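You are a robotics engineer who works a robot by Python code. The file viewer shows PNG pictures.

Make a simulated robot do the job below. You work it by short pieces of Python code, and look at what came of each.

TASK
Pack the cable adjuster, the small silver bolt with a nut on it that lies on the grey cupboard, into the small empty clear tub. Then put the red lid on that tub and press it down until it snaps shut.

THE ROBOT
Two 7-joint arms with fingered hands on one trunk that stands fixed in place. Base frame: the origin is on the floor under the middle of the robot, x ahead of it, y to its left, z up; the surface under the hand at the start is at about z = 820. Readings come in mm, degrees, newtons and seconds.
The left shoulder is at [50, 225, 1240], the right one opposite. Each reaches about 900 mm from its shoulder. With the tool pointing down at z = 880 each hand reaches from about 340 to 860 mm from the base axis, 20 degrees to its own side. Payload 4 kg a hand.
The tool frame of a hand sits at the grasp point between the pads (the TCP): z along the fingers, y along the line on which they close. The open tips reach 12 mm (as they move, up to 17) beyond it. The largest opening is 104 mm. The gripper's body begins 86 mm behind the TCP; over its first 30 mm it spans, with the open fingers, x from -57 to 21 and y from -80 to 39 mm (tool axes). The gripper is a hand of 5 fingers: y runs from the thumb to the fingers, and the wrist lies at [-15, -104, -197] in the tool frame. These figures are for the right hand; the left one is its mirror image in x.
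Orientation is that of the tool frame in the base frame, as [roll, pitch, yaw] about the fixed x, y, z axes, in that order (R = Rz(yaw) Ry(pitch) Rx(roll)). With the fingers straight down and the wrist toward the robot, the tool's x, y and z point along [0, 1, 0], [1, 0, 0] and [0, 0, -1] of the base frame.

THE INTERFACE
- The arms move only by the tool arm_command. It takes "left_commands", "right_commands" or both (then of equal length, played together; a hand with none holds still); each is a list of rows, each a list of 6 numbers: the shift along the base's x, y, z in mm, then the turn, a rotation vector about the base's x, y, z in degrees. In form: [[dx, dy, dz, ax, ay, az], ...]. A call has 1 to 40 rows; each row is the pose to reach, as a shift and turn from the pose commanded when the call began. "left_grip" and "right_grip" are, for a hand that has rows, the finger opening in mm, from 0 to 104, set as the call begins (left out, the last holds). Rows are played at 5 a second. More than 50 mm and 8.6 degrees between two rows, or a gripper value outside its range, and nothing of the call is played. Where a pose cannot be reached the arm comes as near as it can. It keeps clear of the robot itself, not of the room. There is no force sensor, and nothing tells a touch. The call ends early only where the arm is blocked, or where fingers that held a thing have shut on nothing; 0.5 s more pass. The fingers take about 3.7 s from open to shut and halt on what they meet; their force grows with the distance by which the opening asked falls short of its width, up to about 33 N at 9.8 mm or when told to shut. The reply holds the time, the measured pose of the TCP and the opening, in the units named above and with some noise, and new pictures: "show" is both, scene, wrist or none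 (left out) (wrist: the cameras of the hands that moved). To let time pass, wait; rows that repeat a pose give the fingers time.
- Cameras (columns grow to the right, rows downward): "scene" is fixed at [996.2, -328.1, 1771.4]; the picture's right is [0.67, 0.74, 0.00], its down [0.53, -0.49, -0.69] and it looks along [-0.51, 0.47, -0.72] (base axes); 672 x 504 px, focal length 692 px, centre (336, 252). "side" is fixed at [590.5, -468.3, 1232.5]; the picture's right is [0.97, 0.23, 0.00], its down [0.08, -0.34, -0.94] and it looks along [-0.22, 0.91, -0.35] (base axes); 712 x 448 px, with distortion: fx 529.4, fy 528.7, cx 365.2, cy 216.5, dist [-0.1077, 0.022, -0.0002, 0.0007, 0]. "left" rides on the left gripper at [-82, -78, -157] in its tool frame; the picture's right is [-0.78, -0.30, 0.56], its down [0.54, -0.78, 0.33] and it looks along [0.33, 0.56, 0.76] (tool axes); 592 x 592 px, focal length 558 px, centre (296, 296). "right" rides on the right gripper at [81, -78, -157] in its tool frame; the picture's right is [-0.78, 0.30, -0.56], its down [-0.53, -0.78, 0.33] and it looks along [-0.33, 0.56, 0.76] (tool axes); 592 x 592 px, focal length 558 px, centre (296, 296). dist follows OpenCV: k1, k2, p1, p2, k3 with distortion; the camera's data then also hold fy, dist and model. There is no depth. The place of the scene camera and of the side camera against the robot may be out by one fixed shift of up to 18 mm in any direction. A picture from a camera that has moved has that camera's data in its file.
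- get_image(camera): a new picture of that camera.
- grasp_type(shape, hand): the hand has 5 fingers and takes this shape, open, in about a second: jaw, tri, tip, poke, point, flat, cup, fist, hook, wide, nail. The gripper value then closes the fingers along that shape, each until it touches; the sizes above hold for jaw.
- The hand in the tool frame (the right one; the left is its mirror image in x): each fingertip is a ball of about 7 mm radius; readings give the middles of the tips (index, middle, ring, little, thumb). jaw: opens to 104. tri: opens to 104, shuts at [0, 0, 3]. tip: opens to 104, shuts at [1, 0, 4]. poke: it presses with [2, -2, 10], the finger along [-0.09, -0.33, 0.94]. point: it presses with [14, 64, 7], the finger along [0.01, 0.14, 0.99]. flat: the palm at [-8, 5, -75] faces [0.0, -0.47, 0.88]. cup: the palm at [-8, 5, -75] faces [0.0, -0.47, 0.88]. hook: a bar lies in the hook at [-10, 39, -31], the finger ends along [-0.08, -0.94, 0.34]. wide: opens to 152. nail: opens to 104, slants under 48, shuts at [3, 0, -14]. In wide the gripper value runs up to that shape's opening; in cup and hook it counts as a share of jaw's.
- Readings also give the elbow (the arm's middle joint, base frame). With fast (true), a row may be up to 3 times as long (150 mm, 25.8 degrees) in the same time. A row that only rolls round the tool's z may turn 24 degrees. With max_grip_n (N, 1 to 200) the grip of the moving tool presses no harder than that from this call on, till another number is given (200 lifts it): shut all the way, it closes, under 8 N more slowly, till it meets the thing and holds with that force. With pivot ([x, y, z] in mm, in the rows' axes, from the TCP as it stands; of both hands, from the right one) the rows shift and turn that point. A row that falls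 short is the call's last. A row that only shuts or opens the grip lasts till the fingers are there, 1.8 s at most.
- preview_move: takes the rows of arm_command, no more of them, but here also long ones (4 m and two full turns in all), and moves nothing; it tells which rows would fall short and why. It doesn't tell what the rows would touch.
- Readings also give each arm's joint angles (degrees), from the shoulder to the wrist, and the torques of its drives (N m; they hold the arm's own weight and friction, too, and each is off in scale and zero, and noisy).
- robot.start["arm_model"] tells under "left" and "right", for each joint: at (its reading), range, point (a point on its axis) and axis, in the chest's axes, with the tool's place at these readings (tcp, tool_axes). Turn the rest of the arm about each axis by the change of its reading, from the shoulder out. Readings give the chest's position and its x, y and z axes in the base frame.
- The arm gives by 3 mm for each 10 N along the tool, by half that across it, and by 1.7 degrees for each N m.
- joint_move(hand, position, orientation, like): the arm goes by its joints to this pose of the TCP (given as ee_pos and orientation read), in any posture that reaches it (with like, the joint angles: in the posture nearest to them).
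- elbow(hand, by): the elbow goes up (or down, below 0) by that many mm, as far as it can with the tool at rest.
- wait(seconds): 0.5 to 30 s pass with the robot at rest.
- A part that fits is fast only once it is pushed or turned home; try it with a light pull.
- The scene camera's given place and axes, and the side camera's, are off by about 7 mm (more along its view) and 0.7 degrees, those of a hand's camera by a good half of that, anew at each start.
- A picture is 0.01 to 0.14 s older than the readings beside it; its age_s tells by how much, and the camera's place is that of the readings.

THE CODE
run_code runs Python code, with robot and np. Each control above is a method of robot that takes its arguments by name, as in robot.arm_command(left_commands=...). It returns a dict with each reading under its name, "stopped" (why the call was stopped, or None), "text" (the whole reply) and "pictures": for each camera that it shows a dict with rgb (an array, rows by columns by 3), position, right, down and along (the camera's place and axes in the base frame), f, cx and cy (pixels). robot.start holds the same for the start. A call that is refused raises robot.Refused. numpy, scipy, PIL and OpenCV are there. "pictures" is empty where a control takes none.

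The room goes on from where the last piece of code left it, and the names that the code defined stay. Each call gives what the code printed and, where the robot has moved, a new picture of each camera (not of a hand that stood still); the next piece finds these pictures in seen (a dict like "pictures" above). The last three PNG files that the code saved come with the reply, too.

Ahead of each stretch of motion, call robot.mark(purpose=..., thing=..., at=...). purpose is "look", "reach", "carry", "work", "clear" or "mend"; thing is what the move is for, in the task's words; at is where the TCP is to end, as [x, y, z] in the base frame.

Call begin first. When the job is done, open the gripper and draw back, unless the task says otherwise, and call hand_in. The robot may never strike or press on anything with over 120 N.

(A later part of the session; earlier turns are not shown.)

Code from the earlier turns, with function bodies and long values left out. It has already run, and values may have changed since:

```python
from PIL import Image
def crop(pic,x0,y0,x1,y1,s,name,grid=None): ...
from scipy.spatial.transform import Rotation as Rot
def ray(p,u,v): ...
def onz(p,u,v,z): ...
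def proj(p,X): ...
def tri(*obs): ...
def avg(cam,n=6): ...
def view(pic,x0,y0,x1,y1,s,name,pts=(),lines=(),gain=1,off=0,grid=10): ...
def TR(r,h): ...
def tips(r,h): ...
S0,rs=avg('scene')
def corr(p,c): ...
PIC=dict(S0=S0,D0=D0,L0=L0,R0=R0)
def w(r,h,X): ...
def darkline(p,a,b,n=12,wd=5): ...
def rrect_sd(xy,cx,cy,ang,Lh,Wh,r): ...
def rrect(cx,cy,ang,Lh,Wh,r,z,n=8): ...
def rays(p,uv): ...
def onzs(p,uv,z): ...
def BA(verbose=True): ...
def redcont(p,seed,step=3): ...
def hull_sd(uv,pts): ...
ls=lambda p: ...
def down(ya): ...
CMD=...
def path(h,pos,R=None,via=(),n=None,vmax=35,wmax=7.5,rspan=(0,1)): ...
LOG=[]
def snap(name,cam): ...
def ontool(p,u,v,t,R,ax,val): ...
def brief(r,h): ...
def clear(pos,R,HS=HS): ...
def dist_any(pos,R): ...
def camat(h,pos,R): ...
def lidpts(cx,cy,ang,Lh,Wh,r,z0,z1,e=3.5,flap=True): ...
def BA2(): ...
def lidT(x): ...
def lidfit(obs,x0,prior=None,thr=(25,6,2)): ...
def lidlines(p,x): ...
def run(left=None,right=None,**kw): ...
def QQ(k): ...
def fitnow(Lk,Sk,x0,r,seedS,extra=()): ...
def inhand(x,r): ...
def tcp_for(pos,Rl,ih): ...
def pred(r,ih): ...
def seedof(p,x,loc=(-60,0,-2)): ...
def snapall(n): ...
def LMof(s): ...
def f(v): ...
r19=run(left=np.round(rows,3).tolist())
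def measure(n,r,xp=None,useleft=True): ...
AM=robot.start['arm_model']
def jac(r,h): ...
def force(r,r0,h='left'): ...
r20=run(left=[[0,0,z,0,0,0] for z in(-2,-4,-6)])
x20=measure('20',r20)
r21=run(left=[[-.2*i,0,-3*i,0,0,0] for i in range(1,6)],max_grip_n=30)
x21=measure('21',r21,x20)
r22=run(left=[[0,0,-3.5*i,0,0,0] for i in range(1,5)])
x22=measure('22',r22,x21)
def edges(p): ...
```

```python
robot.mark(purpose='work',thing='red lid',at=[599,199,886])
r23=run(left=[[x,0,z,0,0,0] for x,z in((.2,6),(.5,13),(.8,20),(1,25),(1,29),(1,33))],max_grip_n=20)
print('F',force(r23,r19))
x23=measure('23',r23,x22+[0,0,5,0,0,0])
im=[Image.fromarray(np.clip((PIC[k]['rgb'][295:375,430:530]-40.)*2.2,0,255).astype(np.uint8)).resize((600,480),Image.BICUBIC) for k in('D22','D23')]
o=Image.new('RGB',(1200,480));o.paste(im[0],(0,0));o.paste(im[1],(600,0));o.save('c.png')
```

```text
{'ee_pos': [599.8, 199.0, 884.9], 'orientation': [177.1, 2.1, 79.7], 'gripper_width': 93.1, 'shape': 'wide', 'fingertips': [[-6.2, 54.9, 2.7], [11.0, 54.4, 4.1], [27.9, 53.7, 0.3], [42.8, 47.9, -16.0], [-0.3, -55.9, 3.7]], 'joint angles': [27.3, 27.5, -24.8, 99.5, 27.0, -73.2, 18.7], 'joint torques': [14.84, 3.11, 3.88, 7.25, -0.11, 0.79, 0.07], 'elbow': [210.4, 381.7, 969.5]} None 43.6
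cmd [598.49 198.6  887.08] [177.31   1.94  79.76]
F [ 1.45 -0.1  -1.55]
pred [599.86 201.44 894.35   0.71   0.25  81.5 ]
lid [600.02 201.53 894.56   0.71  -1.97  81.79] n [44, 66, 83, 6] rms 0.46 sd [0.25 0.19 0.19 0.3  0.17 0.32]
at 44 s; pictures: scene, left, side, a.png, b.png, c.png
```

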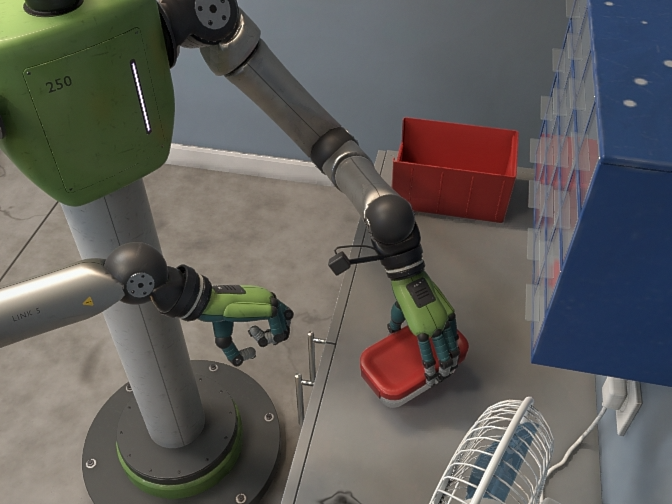

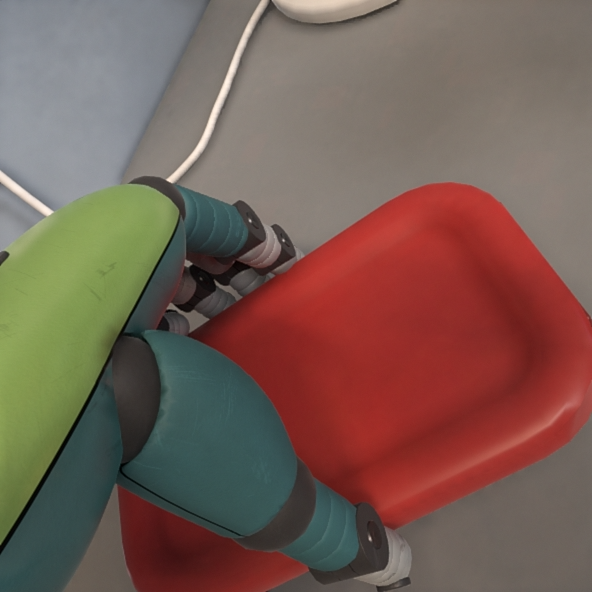

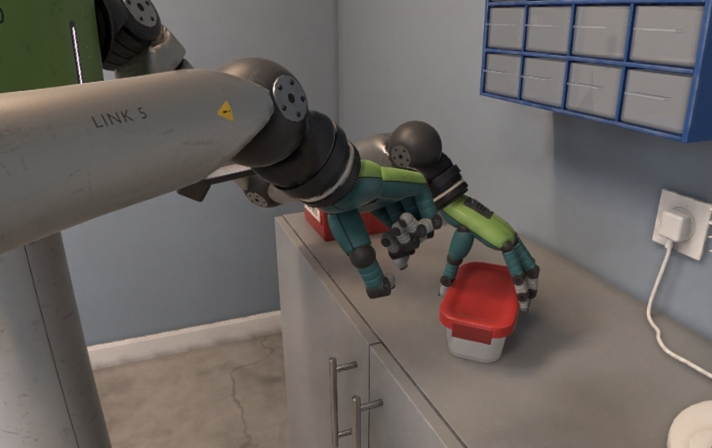

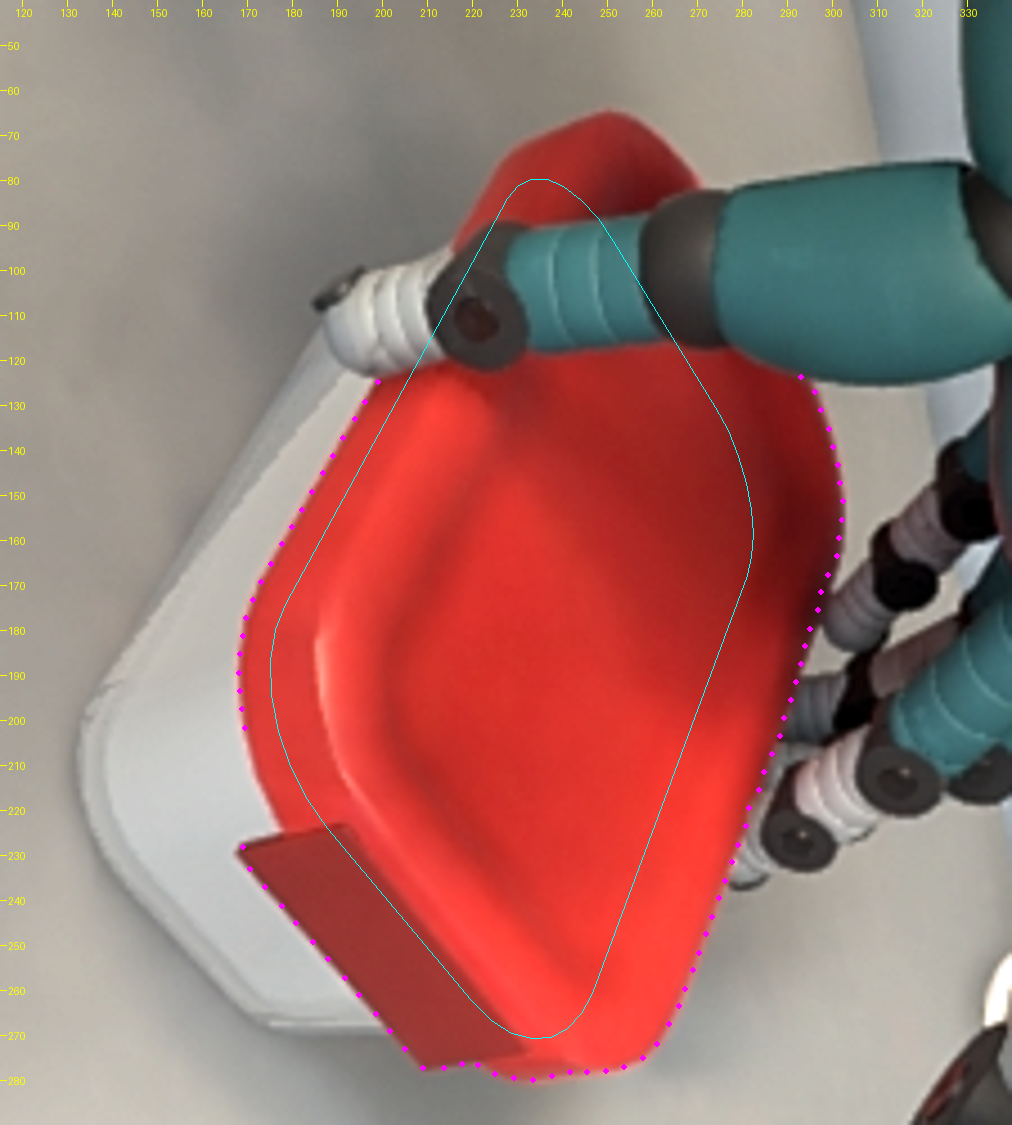

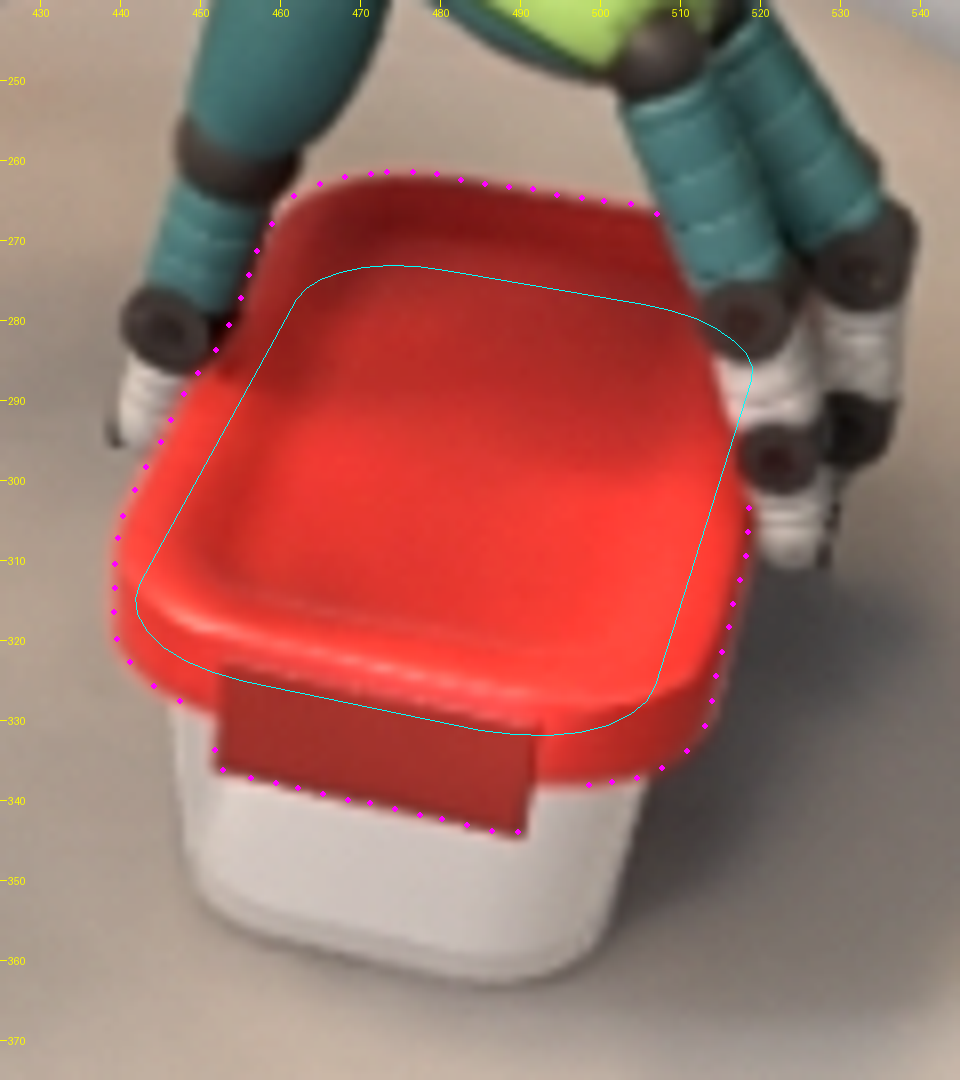

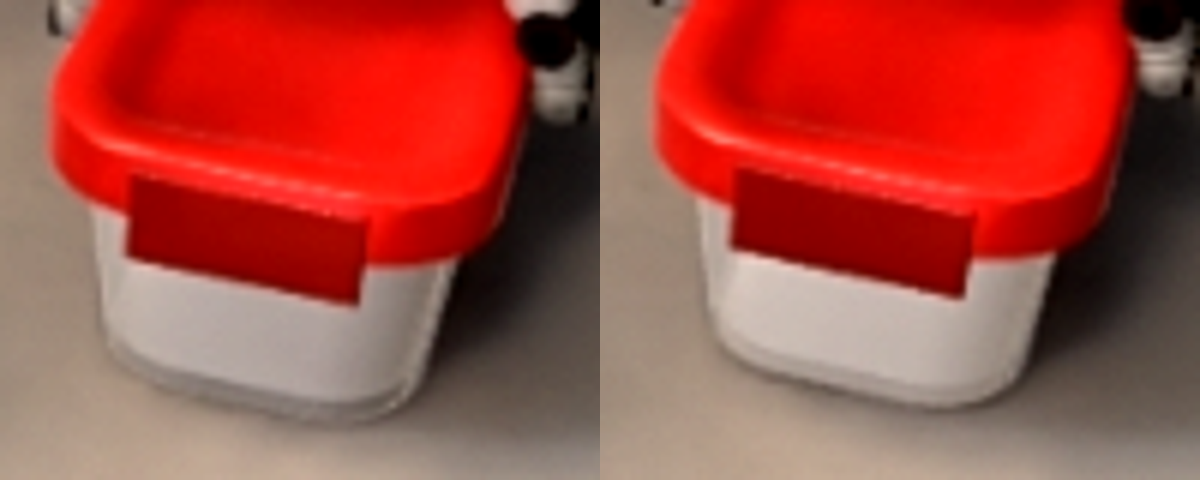

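```python
robot.mark(purpose='work',thing='red lid',at=[599,199,879])
r24=run(left=[[0,0,z,0,0,0] for z in(-3,-6,-8.5)])
print('F',force(r24,r19))
robot.mark(purpose='clear',thing='red lid',at=[530,260,1010])
r25=run(left=[[0,0,0,0,0,0]],left_grip=122)
if r25['left_gripper_width']>114:
    p0,Rc=CMD['left']
    rows=path('left',[530,260,1010],via=[p0+[0,0,50],p0+[-5,5,90]],n=10)
    pv=robot.preview_move(left_commands=rows)['text'];print(pv)
    if 'every row' in pv:r26=run(left=rows)
x26=measure('26',LOG[-1],x22,useleft=False)
print(edges(PIC['D26']),edges(PIC['D22']),edges(PIC['D20']))
o=Image.new('RGB',(1344,504));o.paste(Image.fromarray(S0['rgb']),(0,0));o.paste(Image.fromarray(PIC['S26']['rgb']),(672,0));o.save('c.png')
```

```text
{'ee_pos': [599.1, 198.6, 880.5], 'orientation': [176.9, 2.2, 79.8], 'gripper_width': 93.0, 'shape': 'wide', 'fingertips': [[-6.2, 54.9, 2.7], [12.4, 54.2, 4.2], [27.9, 53.0, -0.8], [42.8, 47.9, -16.0], [-0.3, -55.9, 3.7]], 'joint angles': [26.7, 27.4, -24.9, 99.1, 26.6, -72.1, 18.6], 'joint torques': [12.04, 2.33, 2.84, 6.35, 0.05, 0.59, 0.05], 'elbow': [208.6, 380.4, 967.6]} None 44.5
cmd [598.49 198.6  878.58] [177.31   1.94  79.76]
F [0.59 1.02 2.58]
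{'ee_pos': [598.6, 199.8, 877.3], 'orientation': [177.1, 2.1, 79.9], 'gripper_width': 122.7, 'shape': 'wide', 'fingertips': [[-6.0, 68.2, -2.5], [11.1, 68.5, -1.1], [28.4, 68.1, -5.5], [42.7, 64.3, -24.1], [-0.4, -68.2, -2.7]], 'joint angles': [26.7, 27.4, -25.0, 99.0, 26.6, -72.2, 18.6], 'joint torques': [13.97, 3.37, 4.05, 6.94, -0.09, 0.74, 0.05], 'elbow': [206.9, 378.3, 966.0]} None 46.2
cmd [598.49 198.6  878.58] [177.31   1.94  79.76]
every row is in reach
left fingertips at the last pose, as now bent (base frame): [[596.0, 243.0, 1016.0], [599.0, 259.0, 1013.0], [602.0, 276.0, 1016.0], [600.0, 292.0, 1035.0], [463.0, 272.0, 1009.0]]
{'ee_pos': [532.4, 260.0, 1008.5], 'orientation': [177.1, 2.2, 79.9], 'gripper_width': 122.6, 'shape': 'wide', 'fingertips': [[-6.0, 68.2, -2.5], [11.1, 68.5, -1.1], [28.4, 68.1, -5.5], [42.7, 64.3, -24.1], [-0.4, -68.2, -2.7]], 'joint angles': [27.5, 38.8, -12.7, 118.4, 41.0, -90.4, 20.5], 'joint torques': [12.74, 6.44, 4.27, 4.5, -0.12, 0.73, -0.08], 'elbow': [193.0, 442.0, 1005.5]} None 48.8
cmd [ 530.  260. 1010.] [177.31   1.94  79.76]
pred [599.86 201.44 889.35   0.71   0.25  81.5 ]
lid [599.46 201.14 890.12   0.17   0.01  81.96] n [82, 79, 113] rms 0.31 sd [0.15 0.24 0.18 0.22 0.12 0.17]
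(np.float64(342.15), np.float64(266.78)) (np.float64(342.14), np.float64(266.9)) (np.float64(341.0), np.float64(266.13))
at 49 s; pictures: scene, left, side, a.png, b.png, c.png
```

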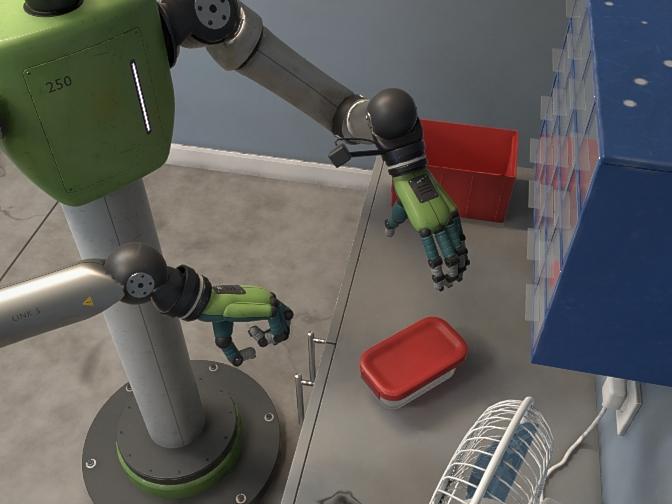

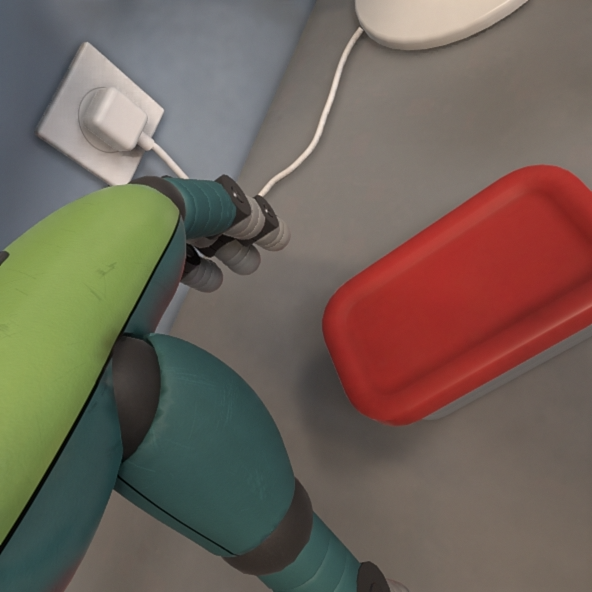

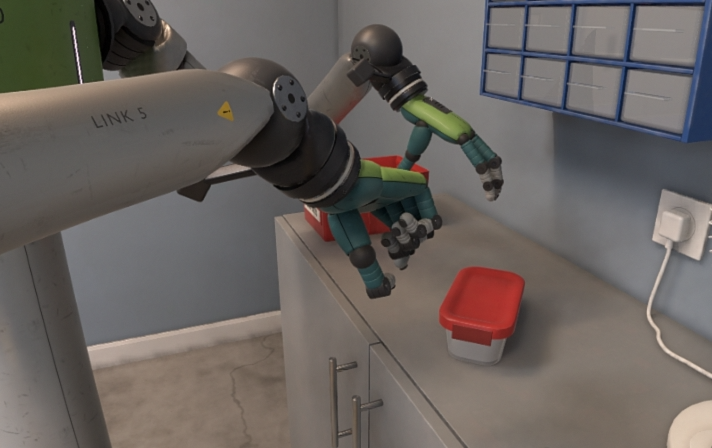

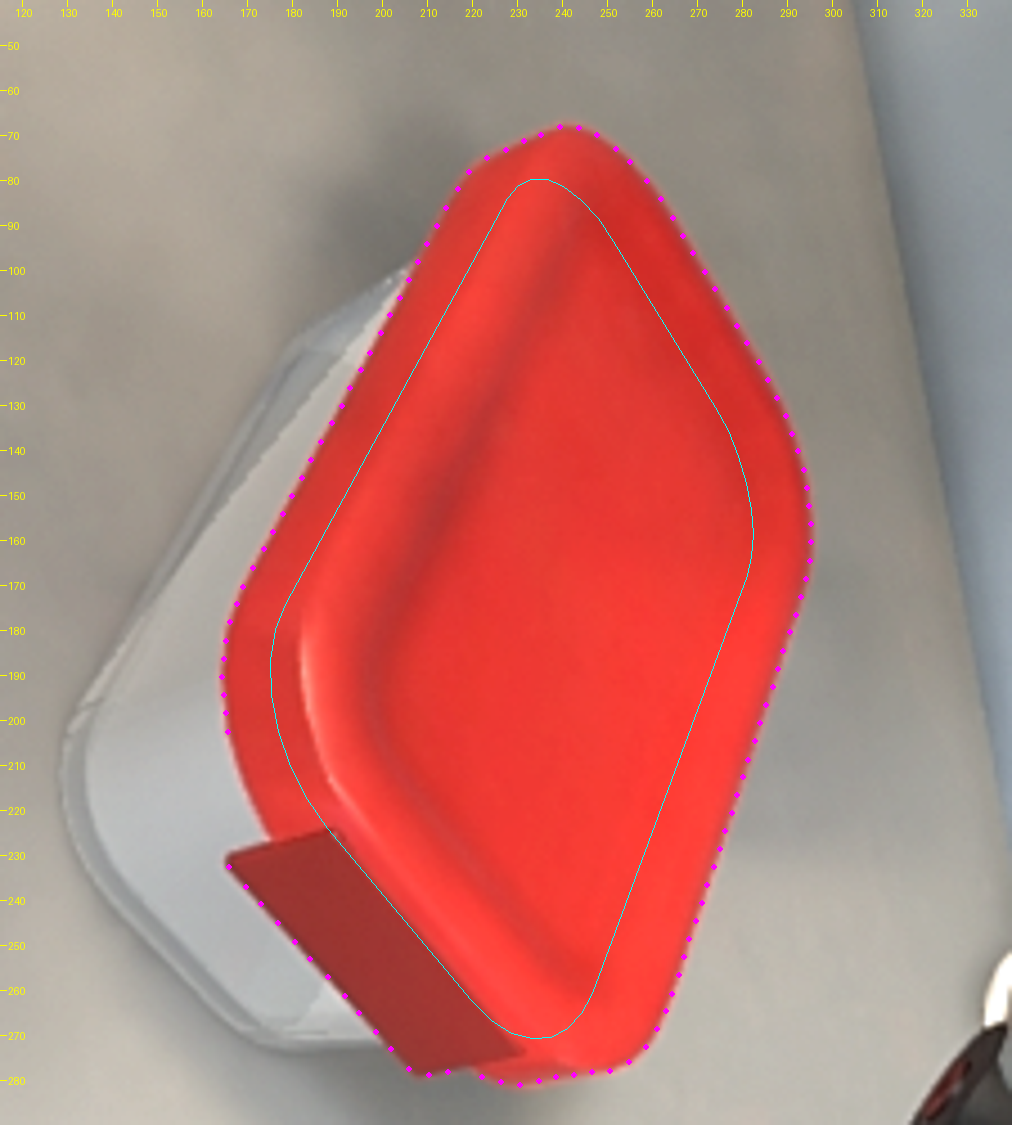

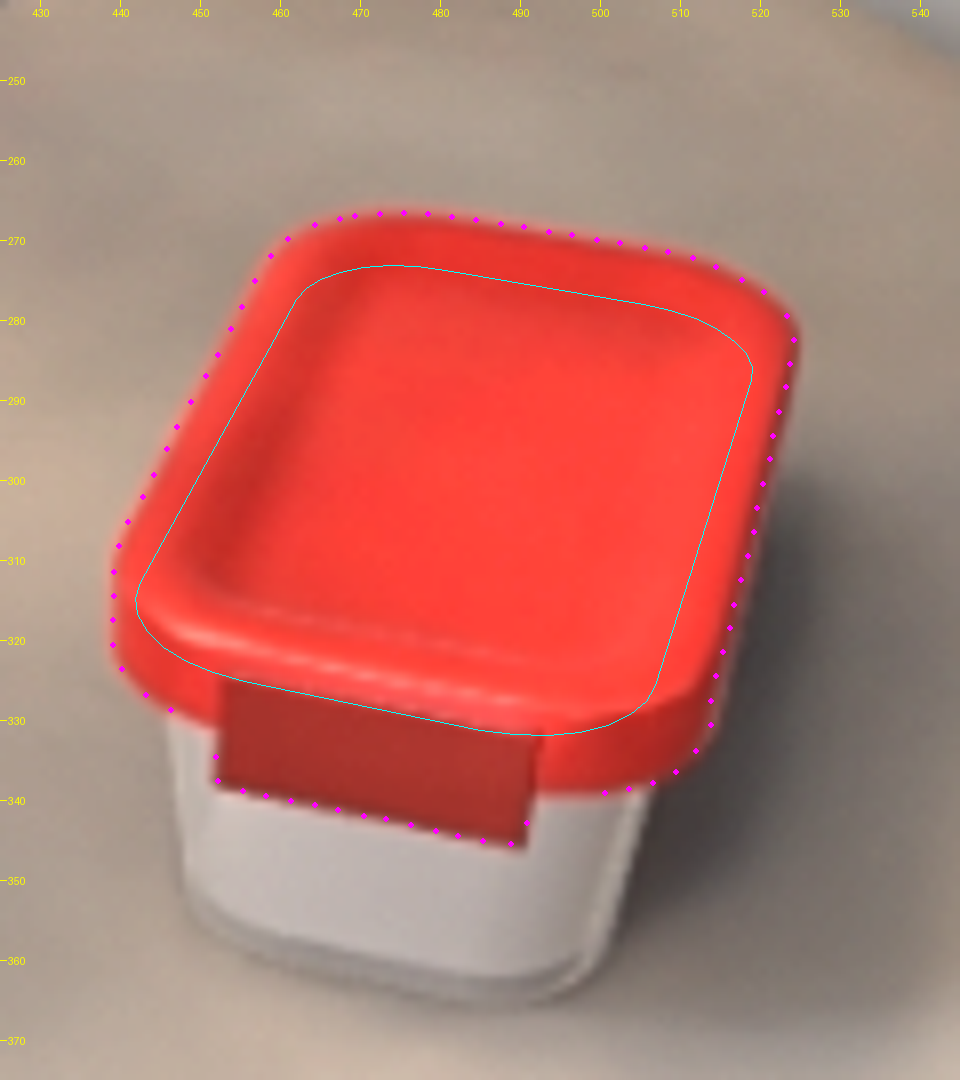

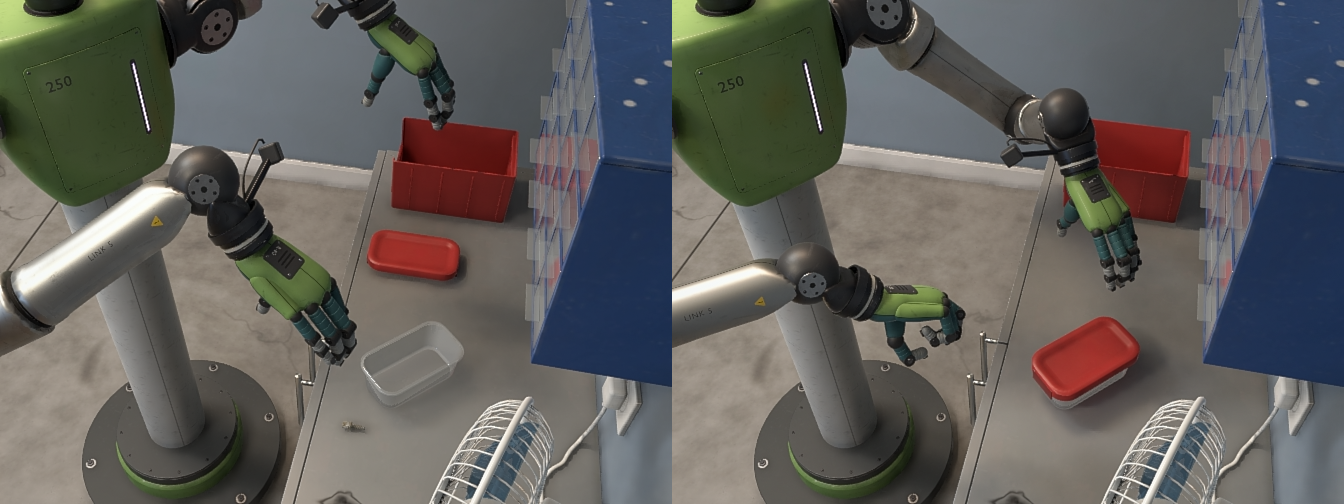

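Request:
hand_in()

```text
Handed in.
```

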